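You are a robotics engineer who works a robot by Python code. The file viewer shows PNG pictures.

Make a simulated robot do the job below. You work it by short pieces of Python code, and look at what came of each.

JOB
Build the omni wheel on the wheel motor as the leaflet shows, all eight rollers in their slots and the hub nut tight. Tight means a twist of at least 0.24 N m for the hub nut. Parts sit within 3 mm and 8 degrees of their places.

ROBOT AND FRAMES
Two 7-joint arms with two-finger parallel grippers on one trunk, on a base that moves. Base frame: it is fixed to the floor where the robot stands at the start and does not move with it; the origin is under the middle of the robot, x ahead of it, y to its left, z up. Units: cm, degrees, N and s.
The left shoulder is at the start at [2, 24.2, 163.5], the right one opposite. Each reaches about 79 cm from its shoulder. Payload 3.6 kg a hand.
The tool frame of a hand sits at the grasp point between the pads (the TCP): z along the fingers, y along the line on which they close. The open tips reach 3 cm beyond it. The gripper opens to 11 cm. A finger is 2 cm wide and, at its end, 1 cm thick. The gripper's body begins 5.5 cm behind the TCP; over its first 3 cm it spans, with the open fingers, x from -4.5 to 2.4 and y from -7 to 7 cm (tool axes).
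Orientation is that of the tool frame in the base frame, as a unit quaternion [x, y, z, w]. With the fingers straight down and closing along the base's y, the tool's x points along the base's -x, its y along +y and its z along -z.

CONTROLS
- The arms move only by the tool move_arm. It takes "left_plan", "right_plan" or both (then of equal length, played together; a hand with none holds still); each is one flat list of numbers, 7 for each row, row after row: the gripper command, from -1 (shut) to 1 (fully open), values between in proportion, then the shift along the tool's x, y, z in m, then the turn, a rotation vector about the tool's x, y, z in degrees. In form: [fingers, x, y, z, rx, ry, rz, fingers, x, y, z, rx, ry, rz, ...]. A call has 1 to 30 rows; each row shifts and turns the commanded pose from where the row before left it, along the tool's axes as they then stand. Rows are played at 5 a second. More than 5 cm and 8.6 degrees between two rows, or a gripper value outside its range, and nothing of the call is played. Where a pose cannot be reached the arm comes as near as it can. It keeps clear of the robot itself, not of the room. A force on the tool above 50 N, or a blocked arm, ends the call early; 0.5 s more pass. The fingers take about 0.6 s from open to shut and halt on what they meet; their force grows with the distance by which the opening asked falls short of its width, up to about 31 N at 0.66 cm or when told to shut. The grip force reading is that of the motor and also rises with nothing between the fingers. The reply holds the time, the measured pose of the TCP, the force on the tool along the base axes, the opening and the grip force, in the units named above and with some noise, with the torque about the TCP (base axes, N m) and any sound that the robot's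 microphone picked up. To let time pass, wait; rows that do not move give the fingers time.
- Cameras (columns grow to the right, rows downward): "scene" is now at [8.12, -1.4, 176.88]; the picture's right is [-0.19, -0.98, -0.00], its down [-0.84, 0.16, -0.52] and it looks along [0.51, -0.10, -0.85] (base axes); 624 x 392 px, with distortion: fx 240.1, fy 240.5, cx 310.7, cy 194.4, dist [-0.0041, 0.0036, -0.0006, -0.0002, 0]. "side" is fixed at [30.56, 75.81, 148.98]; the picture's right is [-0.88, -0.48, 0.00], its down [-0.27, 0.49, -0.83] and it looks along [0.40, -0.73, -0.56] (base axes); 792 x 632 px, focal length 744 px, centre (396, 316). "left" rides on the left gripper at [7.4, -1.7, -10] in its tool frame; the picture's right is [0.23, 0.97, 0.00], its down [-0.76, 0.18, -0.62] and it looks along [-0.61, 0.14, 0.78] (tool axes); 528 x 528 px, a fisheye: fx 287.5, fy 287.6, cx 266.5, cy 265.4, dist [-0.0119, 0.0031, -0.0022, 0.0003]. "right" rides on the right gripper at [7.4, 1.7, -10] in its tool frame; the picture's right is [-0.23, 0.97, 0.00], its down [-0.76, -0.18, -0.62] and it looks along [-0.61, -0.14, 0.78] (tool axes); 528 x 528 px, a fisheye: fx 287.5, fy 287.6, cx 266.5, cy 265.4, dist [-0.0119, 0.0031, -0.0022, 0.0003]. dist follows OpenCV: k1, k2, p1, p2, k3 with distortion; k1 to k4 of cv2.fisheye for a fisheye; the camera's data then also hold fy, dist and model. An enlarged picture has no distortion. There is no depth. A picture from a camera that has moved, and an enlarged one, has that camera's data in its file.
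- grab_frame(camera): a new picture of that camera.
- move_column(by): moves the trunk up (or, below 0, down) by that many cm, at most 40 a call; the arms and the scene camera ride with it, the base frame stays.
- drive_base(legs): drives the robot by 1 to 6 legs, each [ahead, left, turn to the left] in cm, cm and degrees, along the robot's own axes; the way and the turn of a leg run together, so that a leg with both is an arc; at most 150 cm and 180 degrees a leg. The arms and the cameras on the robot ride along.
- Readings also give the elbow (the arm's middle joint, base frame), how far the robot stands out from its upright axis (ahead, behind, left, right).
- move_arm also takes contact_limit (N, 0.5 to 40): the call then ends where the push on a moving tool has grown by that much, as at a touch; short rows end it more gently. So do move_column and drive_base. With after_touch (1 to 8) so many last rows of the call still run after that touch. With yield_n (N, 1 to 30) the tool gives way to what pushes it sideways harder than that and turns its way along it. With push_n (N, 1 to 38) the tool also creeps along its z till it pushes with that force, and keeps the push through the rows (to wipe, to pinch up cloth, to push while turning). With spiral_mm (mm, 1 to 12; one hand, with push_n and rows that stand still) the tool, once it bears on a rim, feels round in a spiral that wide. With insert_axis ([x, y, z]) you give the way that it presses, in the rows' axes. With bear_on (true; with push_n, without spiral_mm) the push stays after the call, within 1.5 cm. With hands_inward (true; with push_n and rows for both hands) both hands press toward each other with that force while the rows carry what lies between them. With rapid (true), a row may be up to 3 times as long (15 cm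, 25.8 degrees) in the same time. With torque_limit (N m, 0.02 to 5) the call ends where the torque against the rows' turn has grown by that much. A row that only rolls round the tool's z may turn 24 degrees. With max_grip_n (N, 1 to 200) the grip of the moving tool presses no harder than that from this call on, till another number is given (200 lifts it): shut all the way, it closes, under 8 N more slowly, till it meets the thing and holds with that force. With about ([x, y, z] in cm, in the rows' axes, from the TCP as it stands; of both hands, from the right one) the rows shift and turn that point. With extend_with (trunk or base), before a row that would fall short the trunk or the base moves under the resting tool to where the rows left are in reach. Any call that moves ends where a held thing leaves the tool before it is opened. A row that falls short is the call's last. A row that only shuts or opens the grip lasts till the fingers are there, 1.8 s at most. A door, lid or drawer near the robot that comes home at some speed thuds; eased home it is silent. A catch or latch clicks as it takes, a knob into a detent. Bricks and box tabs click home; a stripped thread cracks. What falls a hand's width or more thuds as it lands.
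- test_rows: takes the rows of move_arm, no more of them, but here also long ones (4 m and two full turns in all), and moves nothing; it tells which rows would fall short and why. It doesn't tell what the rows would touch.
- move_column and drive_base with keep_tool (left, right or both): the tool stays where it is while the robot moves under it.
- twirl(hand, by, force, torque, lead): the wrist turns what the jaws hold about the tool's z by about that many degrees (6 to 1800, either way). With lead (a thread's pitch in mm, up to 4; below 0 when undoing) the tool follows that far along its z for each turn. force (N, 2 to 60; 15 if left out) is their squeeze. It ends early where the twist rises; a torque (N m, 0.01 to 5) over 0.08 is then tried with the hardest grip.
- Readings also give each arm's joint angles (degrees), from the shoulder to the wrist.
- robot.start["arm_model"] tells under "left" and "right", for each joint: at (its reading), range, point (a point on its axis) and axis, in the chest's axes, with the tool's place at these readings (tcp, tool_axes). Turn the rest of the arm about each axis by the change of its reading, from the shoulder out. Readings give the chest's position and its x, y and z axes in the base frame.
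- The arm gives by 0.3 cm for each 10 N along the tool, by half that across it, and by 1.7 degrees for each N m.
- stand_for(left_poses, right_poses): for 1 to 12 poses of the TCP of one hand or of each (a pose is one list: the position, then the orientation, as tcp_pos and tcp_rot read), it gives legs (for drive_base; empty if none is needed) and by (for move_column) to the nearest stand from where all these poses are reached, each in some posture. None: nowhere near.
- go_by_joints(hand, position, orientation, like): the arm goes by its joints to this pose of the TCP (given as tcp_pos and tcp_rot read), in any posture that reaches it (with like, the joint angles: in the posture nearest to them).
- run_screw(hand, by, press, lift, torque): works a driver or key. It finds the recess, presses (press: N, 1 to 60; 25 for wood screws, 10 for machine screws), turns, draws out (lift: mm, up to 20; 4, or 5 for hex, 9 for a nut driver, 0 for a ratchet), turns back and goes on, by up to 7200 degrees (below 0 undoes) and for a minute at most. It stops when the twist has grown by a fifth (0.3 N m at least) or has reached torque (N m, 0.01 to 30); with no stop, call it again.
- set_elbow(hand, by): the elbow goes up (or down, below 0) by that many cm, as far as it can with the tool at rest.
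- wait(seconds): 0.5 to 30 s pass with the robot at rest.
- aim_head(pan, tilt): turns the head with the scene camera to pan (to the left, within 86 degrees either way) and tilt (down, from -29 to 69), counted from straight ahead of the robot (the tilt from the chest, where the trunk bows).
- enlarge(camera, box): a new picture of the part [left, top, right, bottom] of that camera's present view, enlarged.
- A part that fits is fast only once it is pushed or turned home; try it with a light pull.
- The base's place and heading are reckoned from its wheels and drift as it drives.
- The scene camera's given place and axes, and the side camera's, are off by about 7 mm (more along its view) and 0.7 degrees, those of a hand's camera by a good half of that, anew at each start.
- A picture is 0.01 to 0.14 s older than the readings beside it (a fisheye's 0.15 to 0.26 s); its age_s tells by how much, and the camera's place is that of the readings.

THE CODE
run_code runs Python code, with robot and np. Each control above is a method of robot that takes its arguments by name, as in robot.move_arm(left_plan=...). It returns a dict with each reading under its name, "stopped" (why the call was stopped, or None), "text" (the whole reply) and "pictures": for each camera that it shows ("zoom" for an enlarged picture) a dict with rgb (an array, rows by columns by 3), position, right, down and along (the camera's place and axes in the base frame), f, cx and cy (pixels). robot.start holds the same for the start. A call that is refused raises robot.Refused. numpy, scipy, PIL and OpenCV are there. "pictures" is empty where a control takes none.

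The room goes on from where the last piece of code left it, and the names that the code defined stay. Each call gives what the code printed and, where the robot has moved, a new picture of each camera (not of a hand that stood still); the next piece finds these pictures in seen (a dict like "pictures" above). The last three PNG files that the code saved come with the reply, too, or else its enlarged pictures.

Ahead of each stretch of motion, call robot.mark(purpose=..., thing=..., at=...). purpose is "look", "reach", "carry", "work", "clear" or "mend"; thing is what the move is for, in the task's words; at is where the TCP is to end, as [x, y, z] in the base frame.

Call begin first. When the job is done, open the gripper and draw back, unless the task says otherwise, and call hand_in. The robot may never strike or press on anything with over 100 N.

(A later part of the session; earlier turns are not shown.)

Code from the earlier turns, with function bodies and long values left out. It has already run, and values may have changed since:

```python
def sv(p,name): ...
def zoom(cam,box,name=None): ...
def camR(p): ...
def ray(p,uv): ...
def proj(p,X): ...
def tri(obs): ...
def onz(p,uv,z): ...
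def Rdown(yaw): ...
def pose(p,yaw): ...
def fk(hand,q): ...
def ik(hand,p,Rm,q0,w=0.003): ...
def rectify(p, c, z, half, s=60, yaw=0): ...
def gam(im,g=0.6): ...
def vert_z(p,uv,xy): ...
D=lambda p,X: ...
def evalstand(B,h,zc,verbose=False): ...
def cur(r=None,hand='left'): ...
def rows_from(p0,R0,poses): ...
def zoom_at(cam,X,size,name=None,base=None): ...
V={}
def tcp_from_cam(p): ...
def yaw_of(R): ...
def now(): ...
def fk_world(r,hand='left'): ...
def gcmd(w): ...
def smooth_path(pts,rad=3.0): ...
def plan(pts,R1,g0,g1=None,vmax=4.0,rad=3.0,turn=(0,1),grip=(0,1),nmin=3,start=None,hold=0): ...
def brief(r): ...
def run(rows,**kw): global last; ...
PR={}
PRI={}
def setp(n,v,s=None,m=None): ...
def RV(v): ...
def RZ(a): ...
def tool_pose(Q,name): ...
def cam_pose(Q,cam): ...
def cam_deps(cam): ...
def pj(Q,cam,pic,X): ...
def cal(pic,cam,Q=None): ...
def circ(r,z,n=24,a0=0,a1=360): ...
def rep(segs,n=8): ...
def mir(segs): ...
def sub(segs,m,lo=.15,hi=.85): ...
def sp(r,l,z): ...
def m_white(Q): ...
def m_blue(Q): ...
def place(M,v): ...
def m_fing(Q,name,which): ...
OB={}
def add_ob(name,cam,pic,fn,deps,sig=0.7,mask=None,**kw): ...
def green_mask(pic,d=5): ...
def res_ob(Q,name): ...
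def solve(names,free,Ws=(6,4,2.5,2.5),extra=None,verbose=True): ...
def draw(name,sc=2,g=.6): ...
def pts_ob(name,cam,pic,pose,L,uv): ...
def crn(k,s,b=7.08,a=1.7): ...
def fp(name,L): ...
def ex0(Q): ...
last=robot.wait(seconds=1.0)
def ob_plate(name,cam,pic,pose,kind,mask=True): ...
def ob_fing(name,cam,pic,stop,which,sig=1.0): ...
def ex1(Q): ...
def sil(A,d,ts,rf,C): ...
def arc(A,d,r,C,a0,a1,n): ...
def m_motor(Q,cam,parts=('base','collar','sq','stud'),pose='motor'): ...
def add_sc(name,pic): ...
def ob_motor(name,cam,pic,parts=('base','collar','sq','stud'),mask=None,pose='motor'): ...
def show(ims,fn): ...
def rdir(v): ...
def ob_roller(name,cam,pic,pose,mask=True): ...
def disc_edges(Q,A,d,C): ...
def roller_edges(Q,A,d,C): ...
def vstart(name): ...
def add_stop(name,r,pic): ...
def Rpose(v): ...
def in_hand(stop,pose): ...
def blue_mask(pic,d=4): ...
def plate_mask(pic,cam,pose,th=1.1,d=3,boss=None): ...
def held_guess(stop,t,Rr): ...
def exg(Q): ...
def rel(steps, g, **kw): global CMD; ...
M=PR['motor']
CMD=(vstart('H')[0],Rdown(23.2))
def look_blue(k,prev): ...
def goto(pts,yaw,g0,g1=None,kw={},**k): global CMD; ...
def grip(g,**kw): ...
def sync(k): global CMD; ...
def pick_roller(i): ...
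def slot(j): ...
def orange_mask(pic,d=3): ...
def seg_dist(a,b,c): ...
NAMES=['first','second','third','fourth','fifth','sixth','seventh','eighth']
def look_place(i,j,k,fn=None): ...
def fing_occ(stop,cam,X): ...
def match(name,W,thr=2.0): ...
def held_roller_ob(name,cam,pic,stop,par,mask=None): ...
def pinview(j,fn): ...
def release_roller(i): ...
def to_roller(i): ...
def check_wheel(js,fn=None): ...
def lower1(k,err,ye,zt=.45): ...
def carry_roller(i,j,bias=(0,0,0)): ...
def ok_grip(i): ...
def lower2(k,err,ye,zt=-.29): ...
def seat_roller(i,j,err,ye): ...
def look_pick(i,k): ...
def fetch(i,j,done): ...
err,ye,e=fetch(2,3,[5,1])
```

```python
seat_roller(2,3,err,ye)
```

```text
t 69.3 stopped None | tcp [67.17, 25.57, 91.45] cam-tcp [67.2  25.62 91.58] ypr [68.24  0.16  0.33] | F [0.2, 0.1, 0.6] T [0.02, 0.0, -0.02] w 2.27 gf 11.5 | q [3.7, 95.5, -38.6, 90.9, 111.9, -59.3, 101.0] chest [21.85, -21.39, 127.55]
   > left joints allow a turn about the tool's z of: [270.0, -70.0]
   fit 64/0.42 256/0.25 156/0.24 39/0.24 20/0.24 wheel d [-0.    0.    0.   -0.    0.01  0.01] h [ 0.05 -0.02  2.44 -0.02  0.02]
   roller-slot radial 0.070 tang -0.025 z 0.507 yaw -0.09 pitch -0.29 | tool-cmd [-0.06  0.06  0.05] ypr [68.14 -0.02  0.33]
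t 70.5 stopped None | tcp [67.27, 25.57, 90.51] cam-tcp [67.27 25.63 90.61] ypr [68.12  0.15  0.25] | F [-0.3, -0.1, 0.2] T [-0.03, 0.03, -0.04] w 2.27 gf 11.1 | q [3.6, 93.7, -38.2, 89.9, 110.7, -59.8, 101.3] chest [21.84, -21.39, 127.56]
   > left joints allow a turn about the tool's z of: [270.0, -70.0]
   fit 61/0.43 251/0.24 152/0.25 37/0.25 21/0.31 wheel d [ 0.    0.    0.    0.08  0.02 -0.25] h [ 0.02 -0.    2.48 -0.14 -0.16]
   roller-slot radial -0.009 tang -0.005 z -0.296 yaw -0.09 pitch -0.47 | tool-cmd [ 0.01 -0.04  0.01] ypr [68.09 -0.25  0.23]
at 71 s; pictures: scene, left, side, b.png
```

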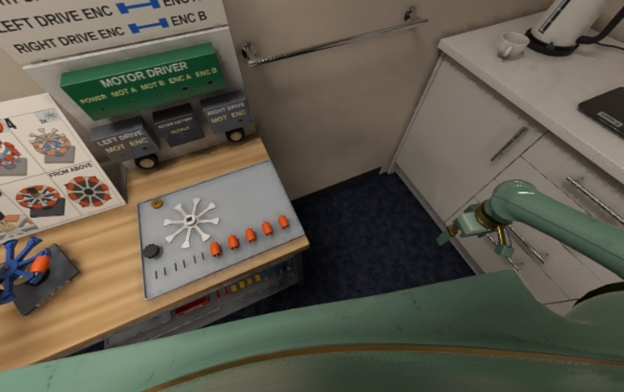

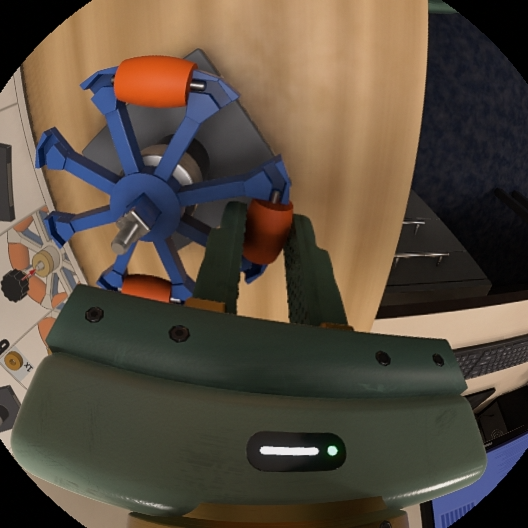

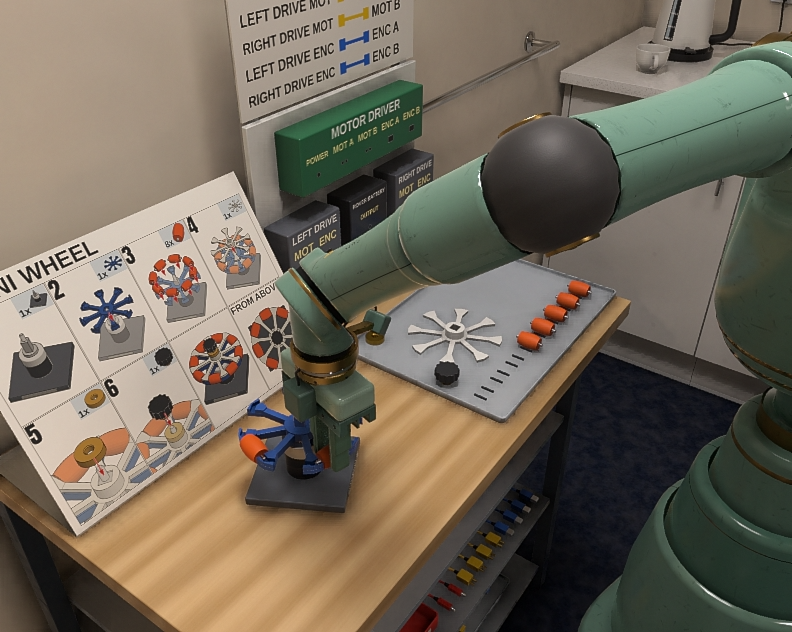

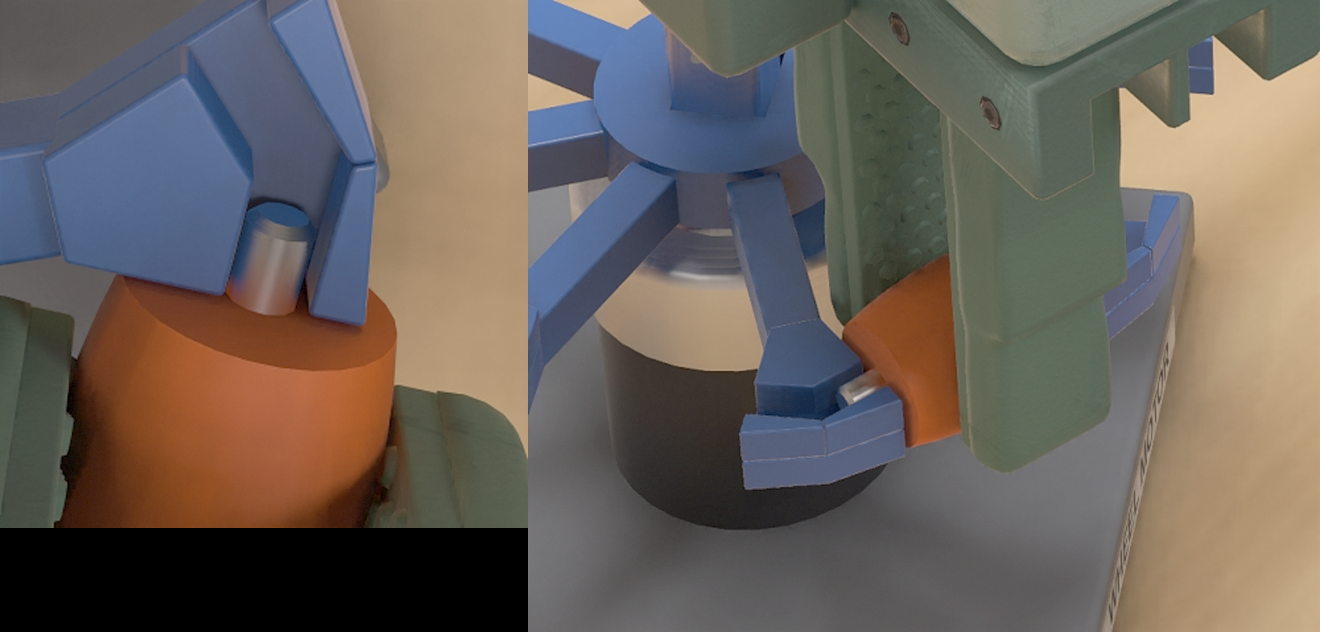

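```python
lower2.__defaults__=(-.26,)
err,ye,e=fetch(3,7,[5,1,3])
```

```text
t 71.3 stopped None | tcp [67.31, 25.56, 90.47] cam-tcp [67.31 25.62 90.57] ypr [68.12  0.17  0.25] | F [0.1, 0.0, 0.5] T [0.0, 0.01, 0.01] w 3.03 gf 0.0 | q [3.7, 93.6, -38.1, 89.8, 110.6, -60.0, 101.3] chest [21.85, -21.39, 127.55]
   > left joints allow a turn about the tool's z of: [270.0, -70.0]
t 75.2 stopped None | tcp [58.34, -15.38, 86.56] cam-tcp [ 58.4  -15.11  86.61] ypr [-6.44  0.23  0.17] | F [-0.3, -0.7, 1.5] T [0.0, 0.03, -0.03] w 3.61 gf 0.1 | q [28.1, 36.4, -51.5, 113.7, 82.8, -121.2, 110.6] chest [21.83, -21.41, 127.62]
   > left joints allow a turn about the tool's z of: [280.0, -60.0]
wheel [73.31 23.21 88.5  23.36  0.04 -0.04]
  slot 5 [ 0.04 -0.01 -0.37] 0.2 -0.4
  slot 1 [ 0.01 -0.01 -0.33] 0.3 0.4
  slot 3 [ 0.    0.02 -0.33] -0.3 -0.5
   pick fit 50 0.14 stop corr [ 0.07  0.06 -0.01  0.02 -0.03 -0.27] tool-cmd [-0.04 -0.02 -0.15]
t 76.1 stopped None | tcp [58.51, -15.24, 84.04] cam-tcp [ 58.46 -15.12  84.05] ypr [-6.41  0.1   0.17] | F [-0.7, 0.7, -0.1] T [0.01, 0.04, 0.01] w 3.61 gf 0.1 | q [25.1, 34.8, -50.4, 110.0, 77.1, -117.0, 105.4] chest [21.83, -21.4, 127.59]
   > left joints allow a turn about the tool's z of: [280.0, -90.0]
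t 77.3 stopped None | tcp [58.51, -15.26, 84.07] cam-tcp [ 58.46 -15.13  84.08] ypr [-6.42  0.13  0.22] | F [0.4, -0.1, -0.5] T [0.0, 0.0, -0.03] w 2.23 gf 11.6 | q [25.2, 34.7, -50.5, 110.0, 77.3, -117.1, 105.5] chest [21.84, -21.4, 127.59]
   > left joints allow a turn about the tool's z of: [280.0, -90.0]
hrG3:39/0.21
   h3 [ 0.023 -0.02   2.418 -0.324 -0.008] +- [0.015 0.005 0.021 0.141 0.226]
t 80.8 stopped None | tcp [79.32, 20.98, 92.62] cam-tcp [79.35 21.06 92.68] ypr [68.16  0.08  0.47] | F [0.2, -0.1, -0.9] T [-0.06, 0.01, 0.01] w 2.23 gf 12.2 | q [32.7, 61.5, -23.4, 65.3, 96.7, -104.7, 109.8] chest [21.84, -21.38, 127.59]
   > left joints allow a turn about the tool's z of: [280.0, -60.0]
   fit 53/0.46 218/0.25 244/0.25 38/0.03 21/0.22 wheel d [-0.01  0.01  0.    0.01  0.    0.01] h [ 0.02 -0.02  2.43 -0.22 -0.17]
   roller-slot radial 0.019 tang 0.195 z 1.629 yaw -0.11 pitch 0.59 | tool-cmd [0.09 0.15 0.14] ypr [68.05  0.04  0.47]
at 81 s; pictures: scene, left, side, a.png, c.png
```

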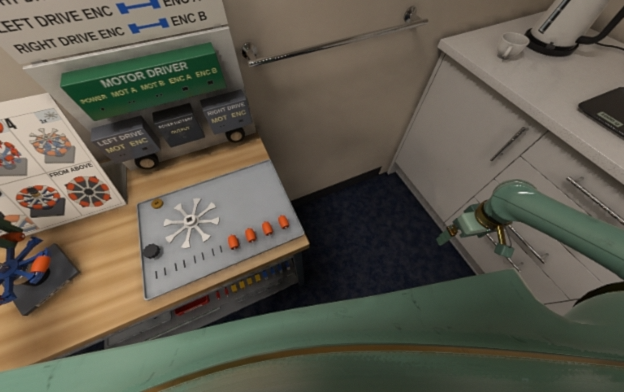

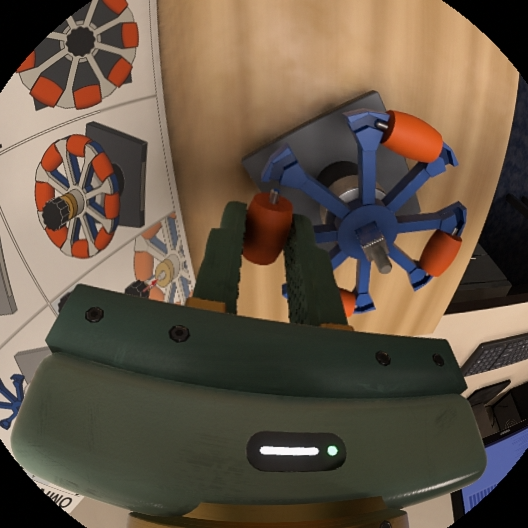

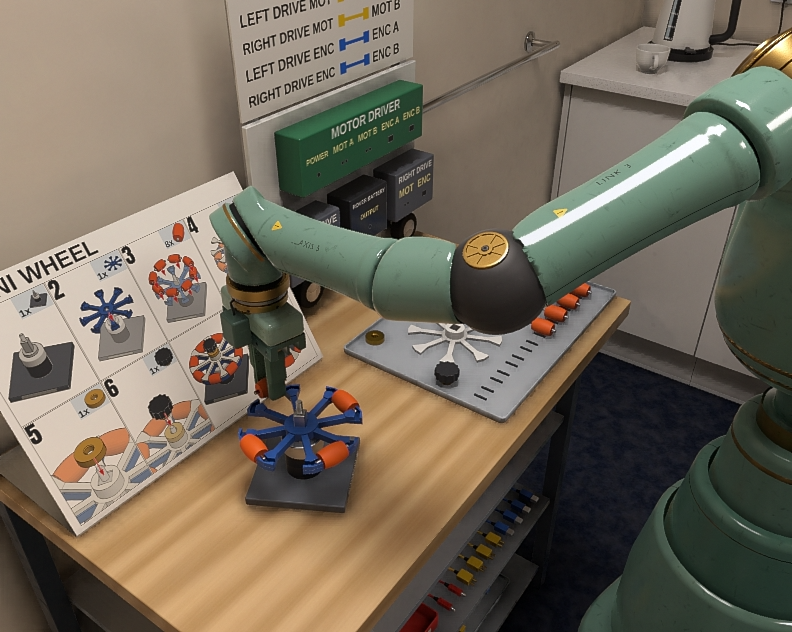

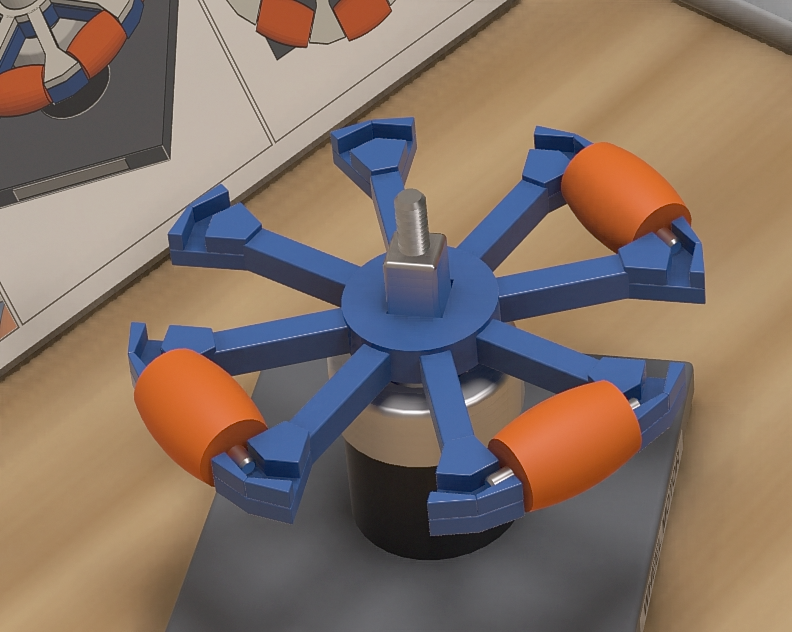

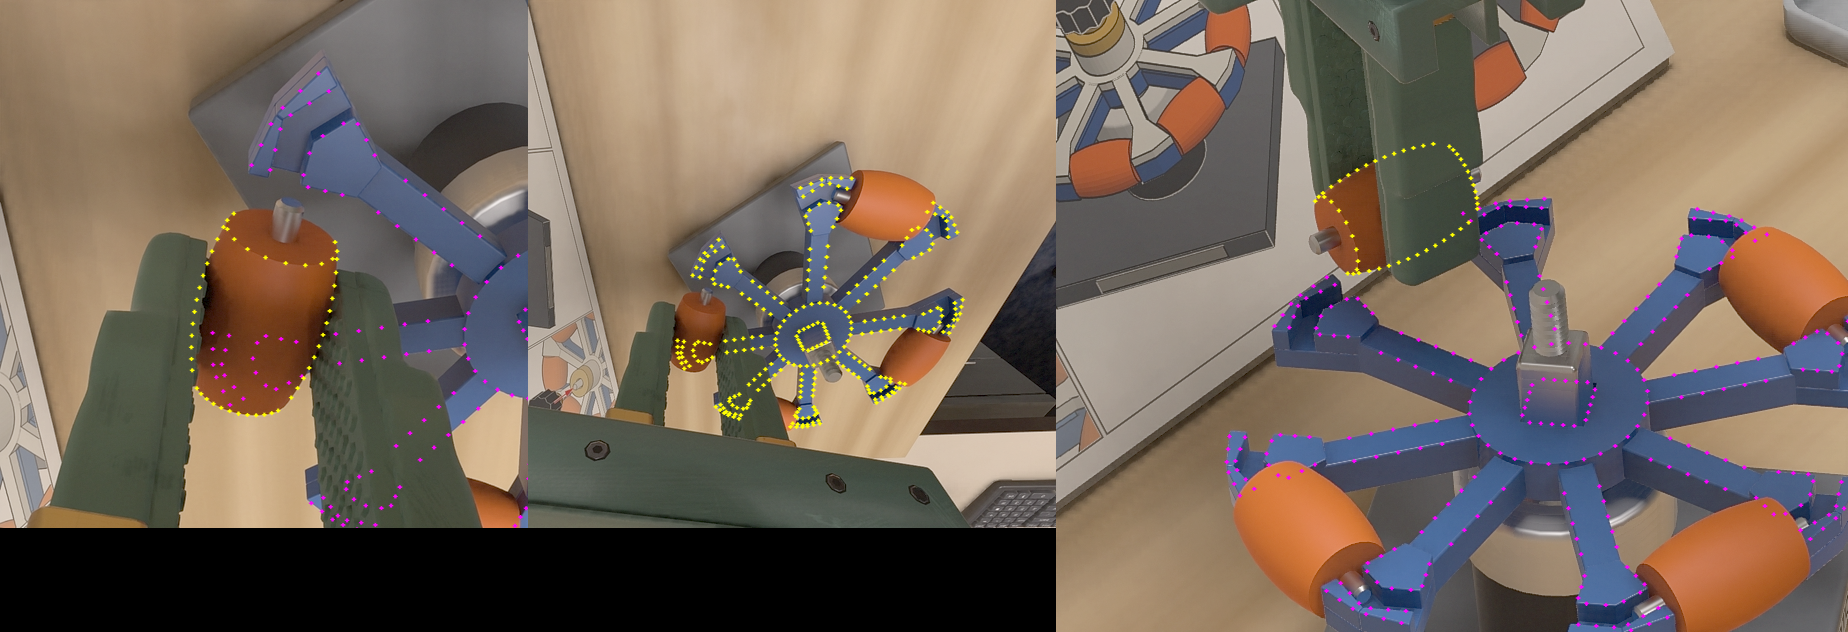

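```python
seat_roller(3,7,err,ye)
```

```text
t 82.4 stopped None | tcp [79.24, 20.63, 91.42] cam-tcp [79.16 20.76 91.53] ypr [68.04  0.07  0.42] | F [0.4, 1.1, 1.4] T [-0.02, 0.03, -0.02] w 2.23 gf 11.9 | q [32.2, 60.5, -23.6, 64.5, 95.4, -103.1, 109.0] chest [21.83, -21.4, 127.59]
   > left joints allow a turn about the tool's z of: [280.0, -60.0]
   fit 42/0.50 199/0.55 130/0.90 39/0.30 21/0.23 wheel d [ 0.03  0.03  0.   -0.12 -0.28  0.81] h [ 0.07 -0.03  2.36 -0.29  0.23]
   roller-slot radial -0.009 tang -0.107 z 0.644 yaw 0.80 pitch 0.28 | tool-cmd [-0.05 -0.03  0.06] ypr [68.75 -0.7   0.28]
t 83.6 stopped None | tcp [79.18, 20.75, 90.48] cam-tcp [79.21 20.91 90.41] ypr [68.13  0.15  0.37] | F [0.1, 0.0, 0.7] T [-0.03, 0.01, 0.01] w 2.23 gf 12.0 | q [32.1, 59.6, -23.7, 63.0, 94.2, -101.7, 107.5] chest [21.84, -21.39, 127.59]
   > left joints allow a turn about the tool's z of: [280.0, -60.0]
   fit 59/0.27 217/0.25 238/0.24 38/0.23 15/0.24 wheel d [ 0.   -0.02  0.01 -0.31  1.13 -0.01] h [ 0.01 -0.02  2.43 -0.25 -0.31]
   roller-slot radial 0.035 tang 0.005 z -0.309 yaw 0.23 pitch 0.73 | tool-cmd [ 0.05 -0.11 -0.02] ypr [67.91 -0.06  0.43]
Traceback (most recent call last):
  File "code42", line 1, in <module>
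    seat_roller(3,7,err,ye)
    ~~~~~~~~~~~^^^^^^^^^^^^
  File "code38", line 11, in seat_roller
    assert not r['stopped'] and e[2]<-.17 and abs(e[0])<.1 and np.abs(PR['wheel'][4:]).max()<.6,'seat'
           ^^^^^^^^^^^^^^^^^^^^^^^^^^^^^^^^^^^^^^^^^^^^^^^^^^^^^^^^^^^^^^^^^^^^^^^^^^^^^^^^^^^^
AssertionError: seat
at 84 s; pictures: scene, left, side, b.png
```

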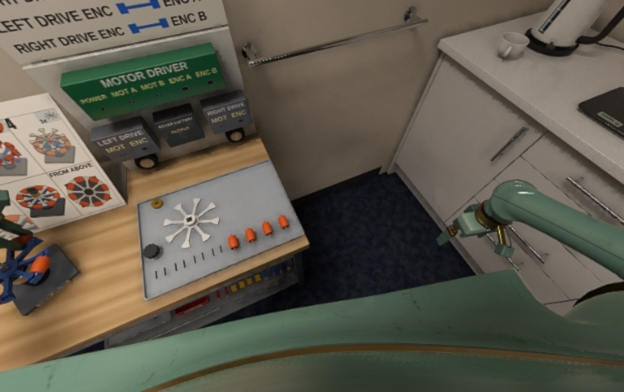

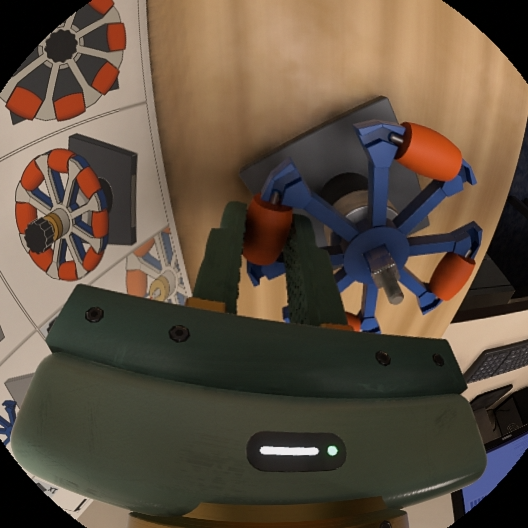

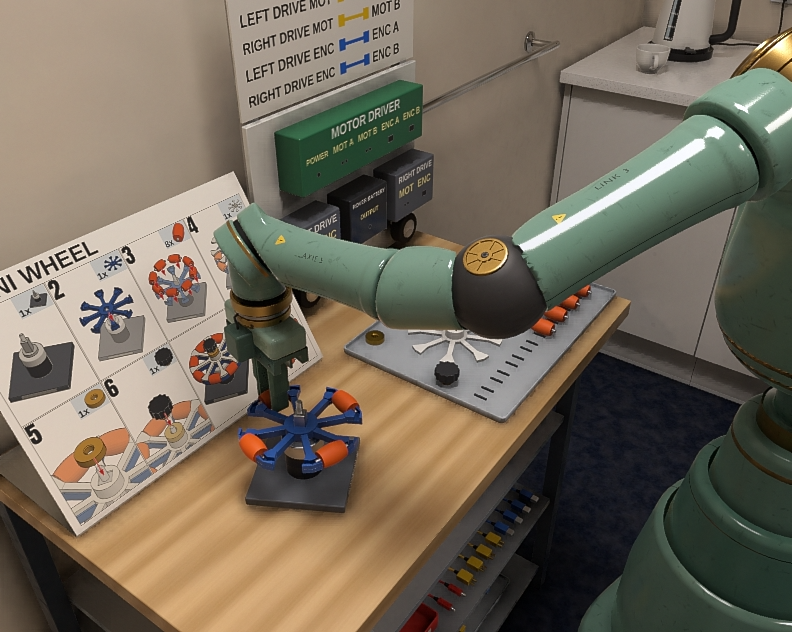

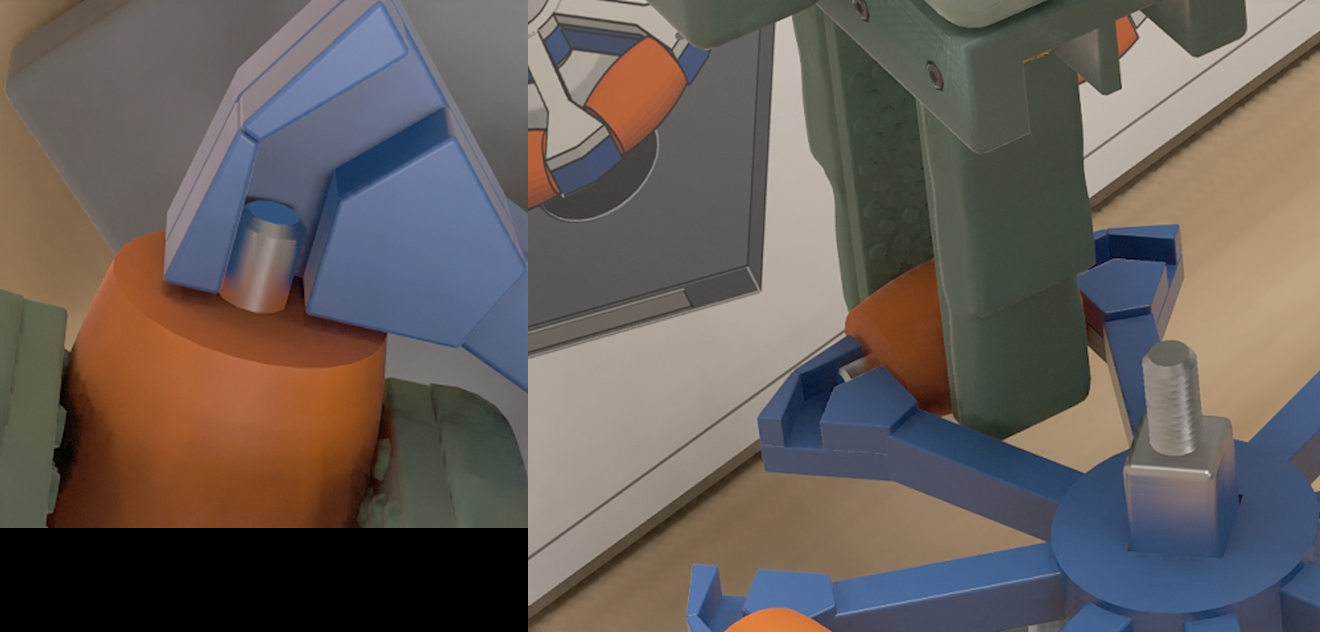

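```python
sync('S3'); release_roller(3)
def lower1(k,err,ye,zt=.45):
    sync(k); dz=zt-err[2]; y=-ye if abs(ye)>.7 else 0; cx,cy=-err[0]*.72,-err[1]*.72
    return rel([(cx*.8,cy*.8,dz*.15,y),(cx*.2,cy*.2,dz*.2,0),(0,0,dz*.3,0),(0,0,dz*.25,0),(0,0,dz*.1,0),(0,0,0,0),(0,0,0,0)],-1,contact_limit=4)
z=zoom_at('side',M[:3]+[0,0,.5],170); ob_plate('wheelS','side',z,'wheel','b'); OB['wheelS']['mask']=orange_mask(z)|~blue_mask(z,8)|green_mask(z)
PRI['wheel']=(PR['wheel'].copy(),np.array([.05,.05,.03,2,2,2])); solve(['wheelS'],['wheel'],Ws=(8,5,3,2)); show([draw('wheelS',1)],'a.png')
```

```text
t 84.7 stopped None | tcp [79.15, 20.7, 90.45] cam-tcp [79.11 20.87 90.49] ypr [68.03  0.23  0.4 ] | F [-0.1, -0.4, 0.3] T [0.04, -0.01, -0.01] w 2.85 gf 0.2 | q [32.2, 59.5, -23.8, 62.7, 94.0, -101.6, 107.4] chest [21.85, -21.39, 127.58]
   > left joints allow a turn about the tool's z of: [280.0, -60.0]
wheelS:247/0.24
   wheel [73.296 23.255 88.519 22.934  0.085 -0.025] +- [0.013 0.016 0.018 0.034 0.037 0.039]
at 85 s; pictures: scene, left, side, a.png
```

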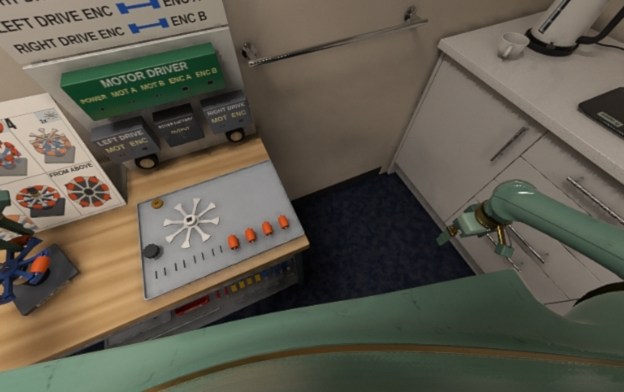

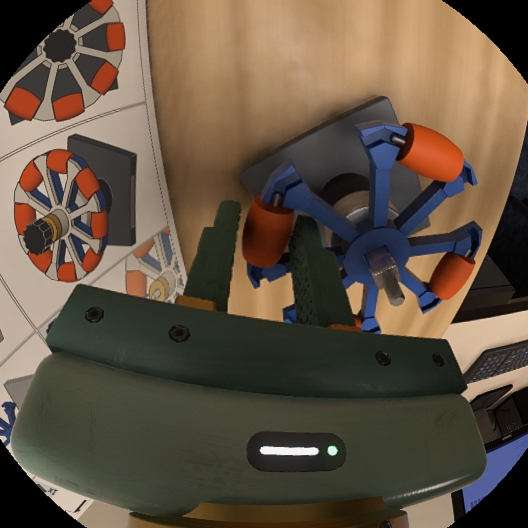

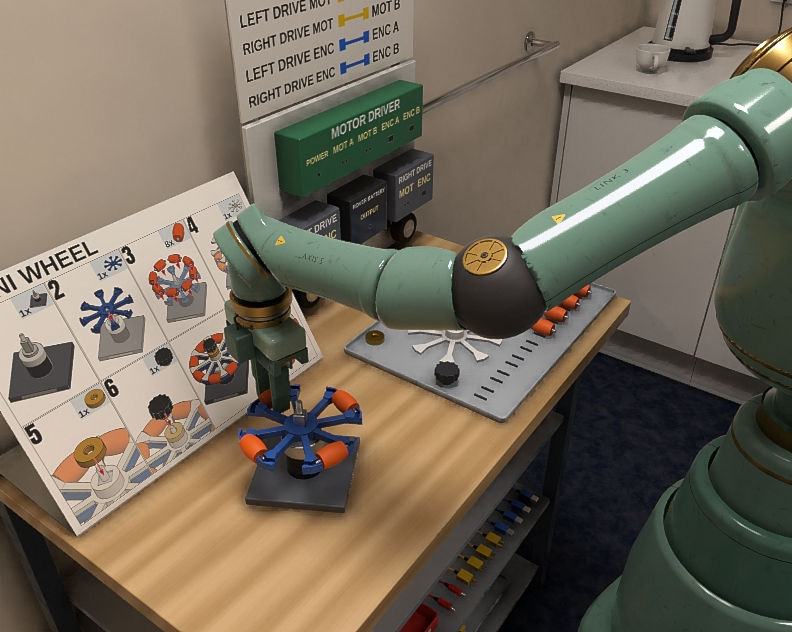

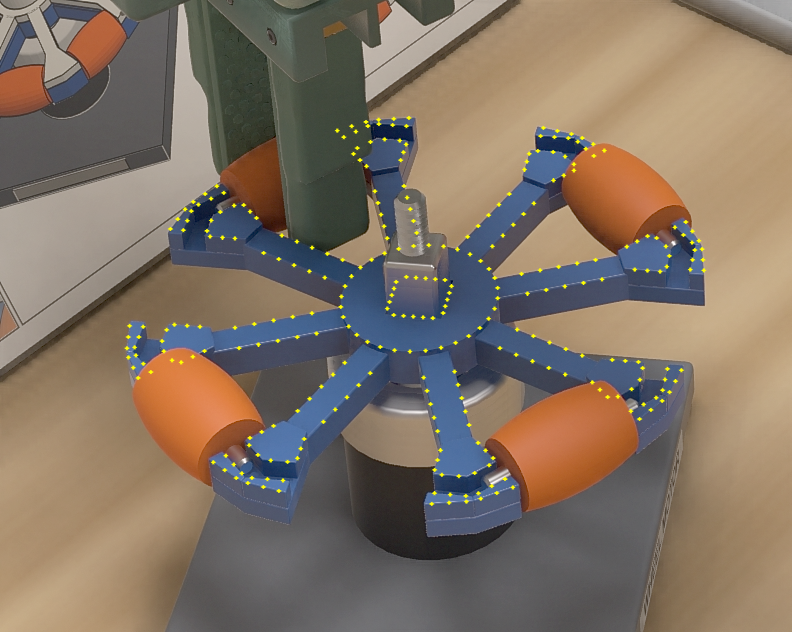

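```python
PR['wheel'][2]=88.505
to_roller(4); check_wheel([5,1,3,7],'a.png'); look_pick(4,'P4')
pick_roller(4); ok_grip(4); carry_roller(4,2)
err,ye,e=look_place(4,2,'Q4','c.png')
```

```text
t 88.4 stopped None | tcp [57.94, -19.86, 86.72] cam-tcp [ 57.99 -19.85  86.71] ypr [-6.21 -0.05  0.02] | F [0.1, -0.3, -0.4] T [0.02, -0.01, 0.02] w 3.57 gf 0.1 | q [31.5, 28.7, -54.4, 109.4, 82.7, -125.1, 115.6] chest [21.84, -21.41, 127.56]
   > left joints allow a turn about the tool's z of: [290.0, -80.0]
wheel [73.31 23.24 88.51 22.94  0.05 -0.  ]
  slot 5 [ 0.04 -0.01 -0.38] 0.1 -0.3
  slot 1 [ 0.01 -0.01 -0.32] 0.3 0.3
  slot 3 [-0.03  0.01 -0.31] -0.5 -0.6
  slot 7 [ 0.02 -0.01 -0.34] -0.3 0.6
   pick fit 49 0.04 stop corr [ 0.01  0.05 -0.02  0.02  0.01 -0.16] tool-cmd [-0.01 -0.06 -0.04]
t 89.7 stopped None | tcp [57.91, -19.82, 84.03] cam-tcp [ 57.78 -19.79  83.98] ypr [-6.25  0.01  0.08] | F [-0.1, -0.7, -0.9] T [0.03, 0.02, 0.0] w 3.57 gf 0.1 | q [29.1, 27.9, -54.5, 105.6, 76.5, -119.2, 109.8] chest [21.84, -21.41, 127.56]
   > left joints allow a turn about the tool's z of: [280.0, -90.0]
t 90.8 stopped None | tcp [57.92, -19.84, 84.05] cam-tcp [ 57.79 -19.8   84.  ] ypr [-6.29  0.13  0.07] | F [-1.5, -0.3, 1.8] T [-0.04, 0.04, 0.02] w 2.26 gf 11.9 | q [29.1, 27.9, -54.5, 105.5, 76.7, -119.3, 109.8] chest [21.83, -21.41, 127.56]
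   > left joints allow a turn about the tool's z of: [280.0, -90.0]
hrG4:38/0.22
   h4 [-0.01  -0.017  2.355 -0.128  0.06 ] +- [0.016 0.005 0.022 0.143 0.238]
t 94.9 stopped None | tcp [70.73, 29.21, 92.27] cam-tcp [70.73 29.17 92.31] ypr [22.69 -0.02  0.19] | F [-0.6, -0.4, -0.9] T [-0.03, -0.01, -0.01] w 2.26 gf 12.5 | q [2.0, 87.4, -25.7, 76.9, 114.2, -72.9, 49.6] chest [21.95, -21.32, 127.63]
   > left joints allow a turn about the tool's z of: [220.0, -120.0]
   fit 66/0.28 239/0.25 162/0.23 38/0.23 18/0.38 wheel d [-0.   -0.   -0.   -0.06  0.    0.02] h [-0.02 -0.02  2.39  0.04 -0.12]
   roller-slot radial 0.066 tang -0.066 z 1.423 yaw -0.23 pitch -0.21 | tool-cmd [ 0.03  0.08 -0.04] ypr [22.68 -0.06  0.11]
at 95 s; pictures: scene, left, side, a.png, c.png
```

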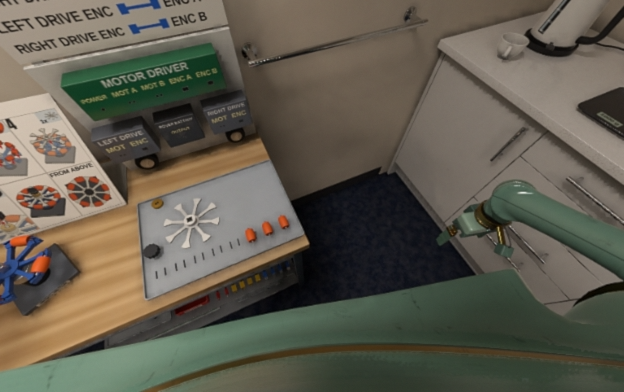

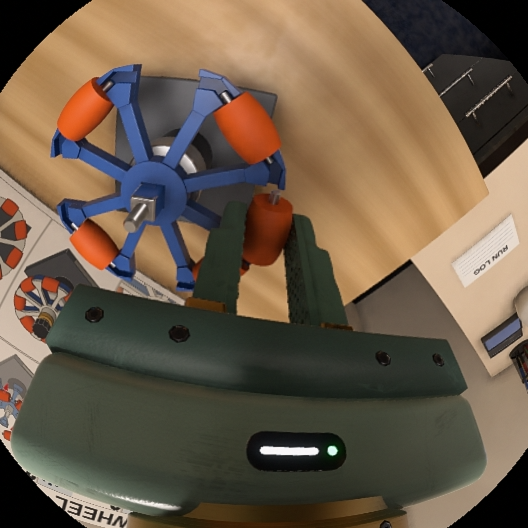

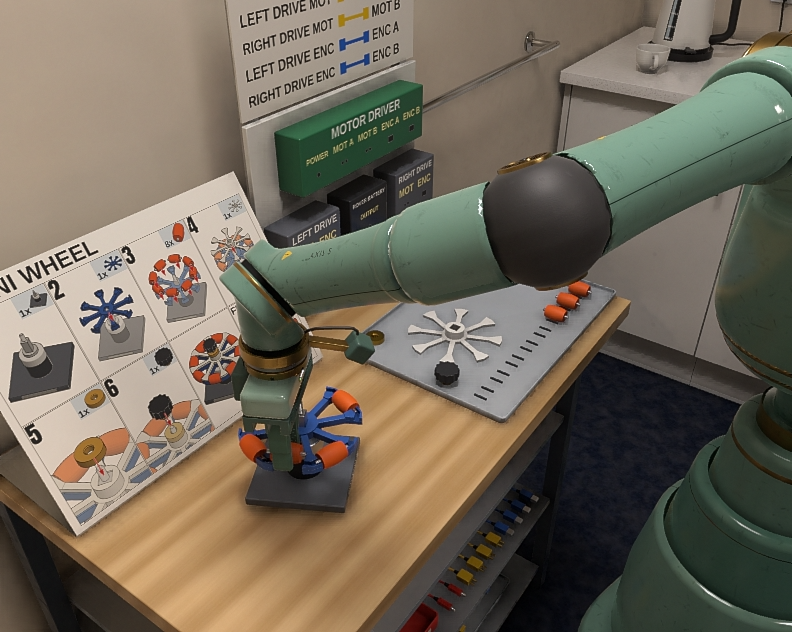

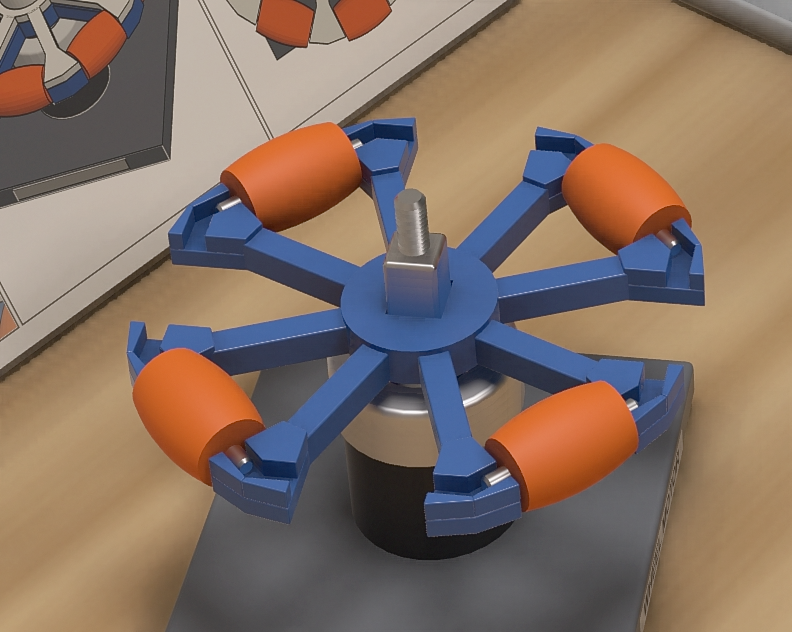

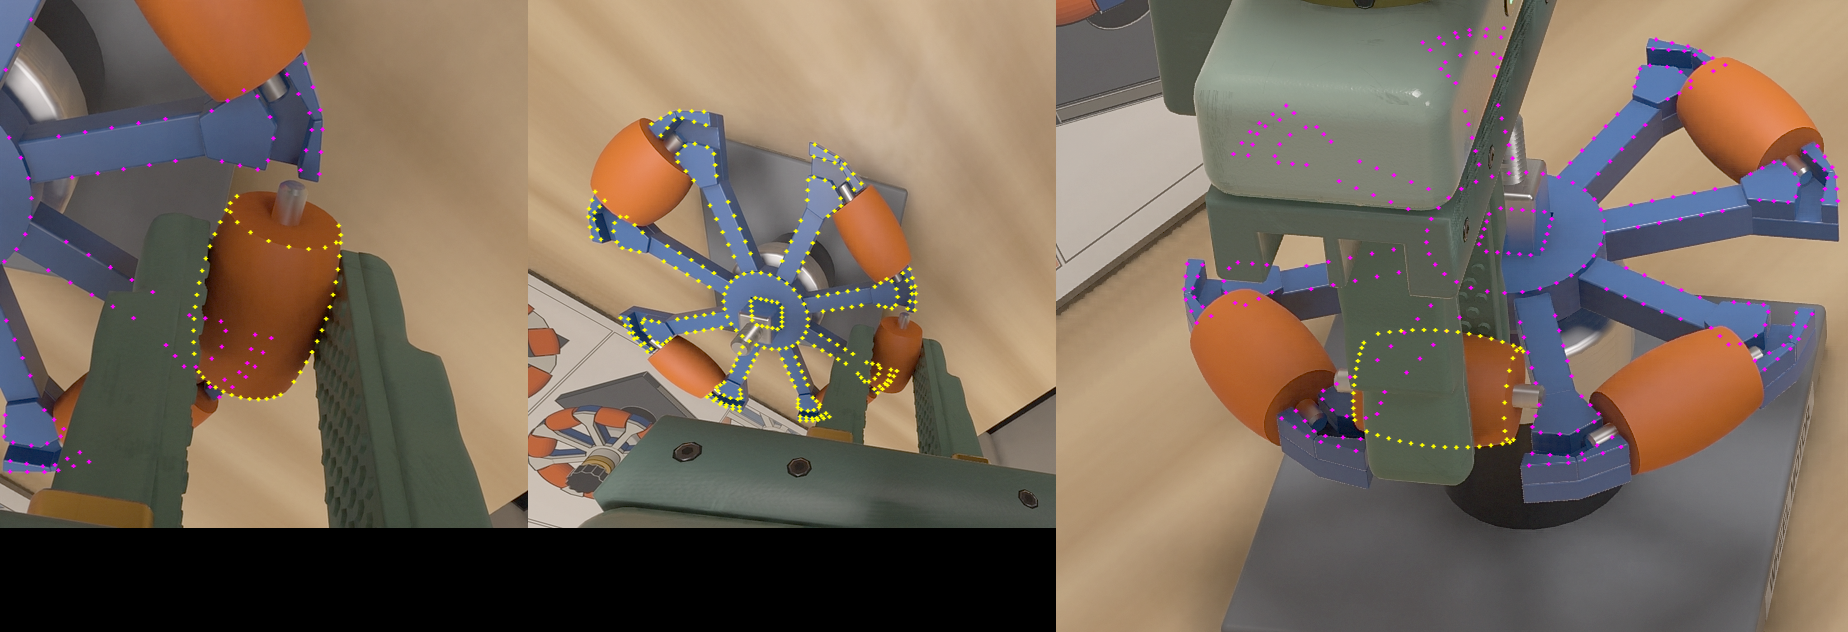

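```python
def seat_roller(i,j,err,ye):
    assert np.hypot(err[0],err[1])<.35 and abs(ye)<3
    r=lower1('Q%d'%i,err,ye); assert not r['stopped']
    err,ye,e=look_place(i,j,'R%d'%i); assert abs(e[0])<.12 and abs(e[1])<.12 and abs(ye)<1.5 and np.abs(PR['wheel'][4:]).max()<.4,'alignment'
    r=lower2('R%d'%i,err,ye)
    err,ye,e=look_place(i,j,'S%d'%i); pinview(j,'b.png'); sync('S%d'%i)
    assert not r['stopped'] and e[2]<-.15 and abs(e[0])<.1 and np.abs(PR['wheel'][4:]).max()<.6,'seat'
seat_roller(4,2,err,ye)
```

```text
t 96.5 stopped None | tcp [70.65, 29.19, 91.4] cam-tcp [70.63 29.21 91.36] ypr [22.82  0.06  0.22] | F [0.5, -0.2, 0.0] T [-0.06, -0.03, 0.03] w 2.26 gf 11.8 | q [2.4, 85.8, -25.7, 76.1, 112.7, -72.9, 49.6] chest [21.95, -21.32, 127.63]
   > left joints allow a turn about the tool's z of: [220.0, -120.0]
   fit 60/0.50 238/0.24 154/0.23 39/0.23 18/0.46 wheel d [-0.    0.    0.    0.21  0.02  0.  ] h [-0.03 -0.01  2.4   0.06 -0.12]
   roller-slot radial 0.094 tang 0.054 z 0.461 yaw -0.60 pitch -0.09 | tool-cmd [-0.12  0.03  0.02] ypr [22.55  0.07  0.1 ]
t 97.7 stopped None | tcp [70.81, 28.95, 90.75] cam-tcp [70.82 29.16 90.7 ] ypr [22.67 -0.06  0.13] | F [-0.4, 0.4, -1.0] T [-0.01, 0.04, 0.0] w 2.26 gf 11.5 | q [3.3, 83.9, -25.6, 75.0, 111.3, -73.8, 49.6] chest [21.95, -21.32, 127.63]
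   > left joints allow a turn about the tool's z of: [220.0, -120.0]
   fit 55/0.29 227/0.25 153/0.25 38/0.16 18/0.26 wheel d [-0.    0.   -0.    0.02 -0.03 -0.04] h [-0.02 -0.01  2.39 -0.04 -0.21]
   roller-slot radial -0.016 tang -0.071 z -0.246 yaw -0.41 pitch -0.26 | tool-cmd [ 0.09  0.   -0.  ] ypr [22.66 -0.02  0.08]
at 98 s; pictures: scene, left, side, b.png
```

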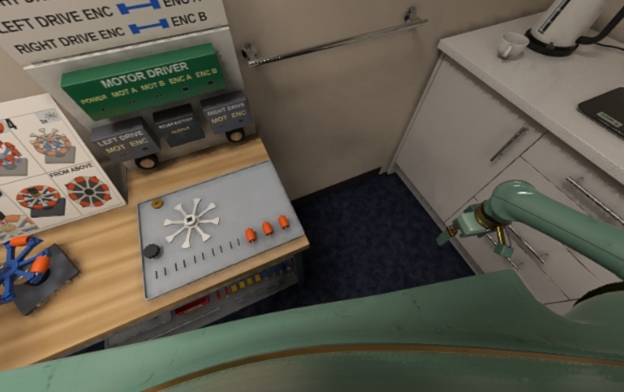

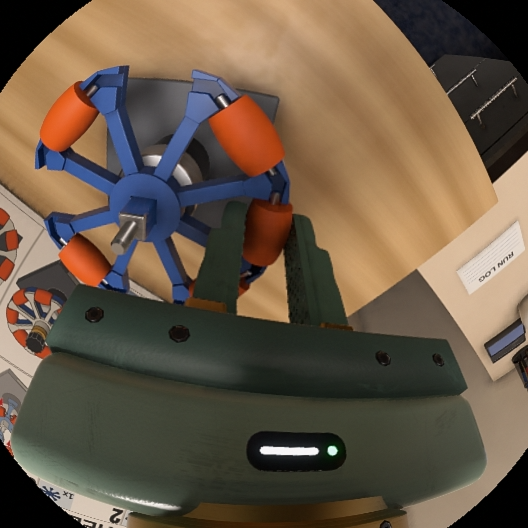

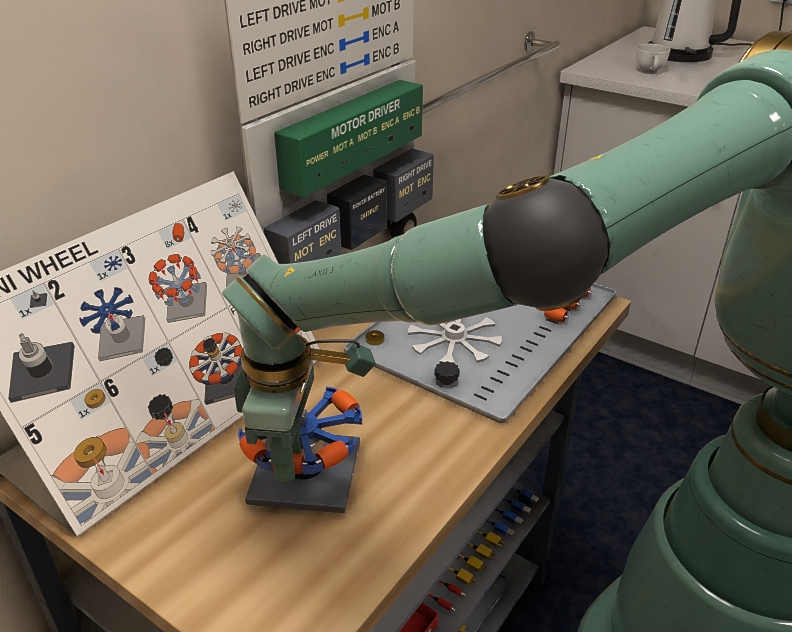

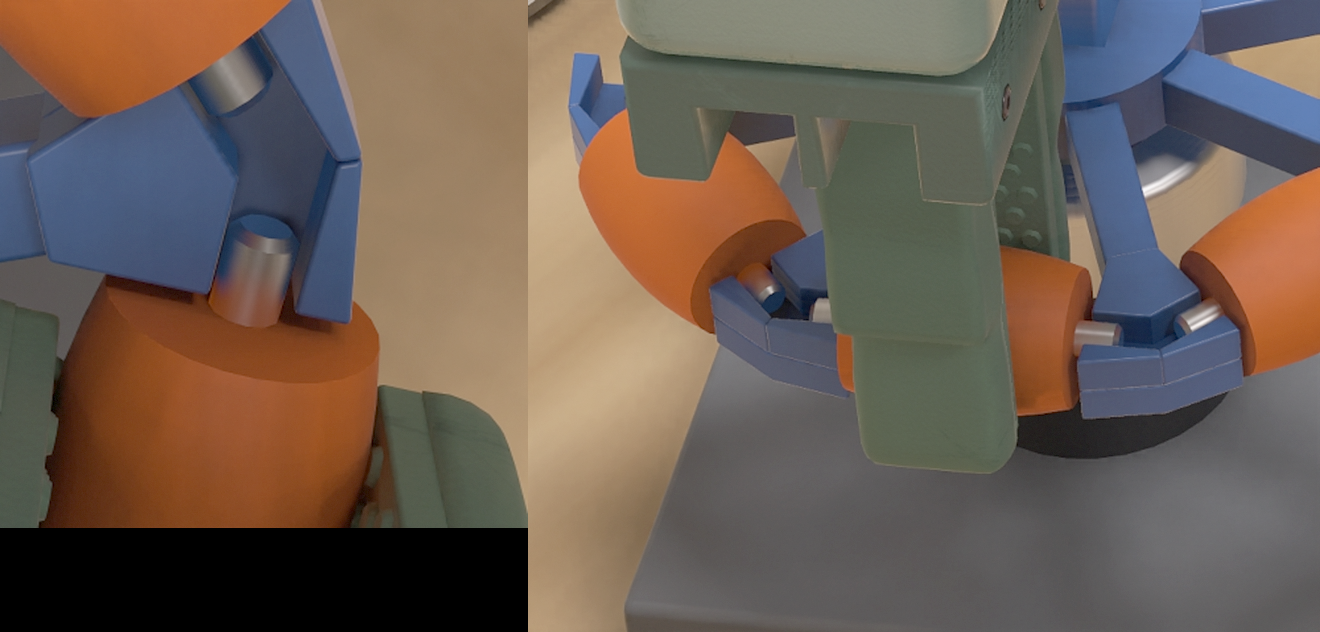

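```python
def lower2(k,err,ye,zt=-.26):
    sync(k); dz=zt-err[2]; cx,cy=(-err[0]*.65,-err[1]*.65) if np.hypot(err[0],err[1])>.02 else (0,0)
    return rel([(cx,cy,dz*.15,0),(0,0,dz*.3,0),(0,0,dz*.33,0),(0,0,dz*.22,0),(0,0,0,0)],-1,contact_limit=4)
err,ye,e=fetch(5,6,[5,1,3,7,2])
```

```text
t 98.5 stopped None | tcp [70.85, 28.95, 90.71] cam-tcp [70.86 29.16 90.65] ypr [22.66 -0.03  0.15] | F [-0.3, 0.4, -0.6] T [0.0, 0.01, 0.03] w 3.0 gf 0.1 | q [3.6, 83.7, -25.6, 74.8, 111.1, -74.1, 49.6] chest [21.94, -21.33, 127.63]
   > left joints allow a turn about the tool's z of: [220.0, -120.0]
t 102.8 stopped None | tcp [57.42, -24.43, 86.61] cam-tcp [ 57.31 -24.44  86.65] ypr [-6.27  0.22  0.35] | F [0.2, 0.5, 0.0] T [-0.03, 0.01, -0.01] w 3.6 gf 0.1 | q [33.9, 20.7, -56.2, 103.4, 82.1, -128.1, 118.5] chest [21.94, -21.43, 127.59]
   > left joints allow a turn about the tool's z of: [290.0, -70.0]
wheel [73.3  23.24 88.51 23.15  0.05 -0.01]
  slot 5 [ 0.04 -0.01 -0.37] 0.2 -0.4
  slot 1 [ 0.01 -0.01 -0.32] 0.3 0.4
  slot 3 [-0.03  0.01 -0.32] -0.4 -0.5
  slot 7 [ 0.02 -0.01 -0.34] -0.0 0.4
  slot 2 [ 0.1  -0.07 -0.28] 0.3 0.6
   pick fit 49 0.23 stop corr [ 0.02  0.04 -0.08  0.01  0.01 -0.14] tool-cmd [-0.11 -0.07 -0.18]
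t 103.9 stopped None | tcp [57.43, -24.23, 84.12] cam-tcp [ 57.41 -24.3   84.06] ypr [-6.24  0.28  0.34] | F [0.2, 0.1, -0.7] T [-0.03, -0.01, 0.02] w 3.6 gf 0.0 | q [32.0, 20.0, -56.4, 99.6, 76.1, -122.1, 112.8] chest [21.95, -21.44, 127.59]
   > left joints allow a turn about the tool's z of: [290.0, -80.0]
t 104.8 stopped None | tcp [57.49, -24.28, 84.13] cam-tcp [ 57.52 -24.4   84.09] ypr [-6.31 -0.08  0.16] | F [0.2, -0.3, -0.1] T [-0.02, -0.05, -0.02] w 2.26 gf 7.6 | q [31.9, 20.1, -56.4, 99.9, 75.7, -121.9, 112.8] chest [21.94, -21.43, 127.59]
   > left joints allow a turn about the tool's z of: [290.0, -80.0]
hrG5:39/0.20
   h5 [ 0.012 -0.017  2.389 -0.232  0.306] +- [0.016 0.005 0.022 0.141 0.236]
t 108.5 stopped None | tcp [75.86, 17.4, 92.53] cam-tcp [75.99 17.37 92.68] ypr [22.82  0.1   0.23] | F [-0.1, -0.4, 0.3] T [0.01, -0.02, -0.04] w 2.24 gf 12.0 | q [19.7, 61.1, -12.3, 80.8, 97.1, -109.8, 76.2] chest [21.96, -21.41, 127.54]
   > left joints allow a turn about the tool's z of: [250.0, -90.0]
   fit 58/0.37 206/0.25 229/0.23 37/0.23 20/0.22 wheel d [-0.    0.    0.   -0.01 -0.01 -0.03] h [ 0.   -0.02  2.41 -0.18  0.12]
   roller-slot radial -0.006 tang 0.211 z 1.681 yaw -0.18 pitch -0.19 | tool-cmd [0.18 0.07 0.21] ypr [22.77  0.19  0.26]
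at 109 s; pictures: scene, left, side, a.png, c.png
```

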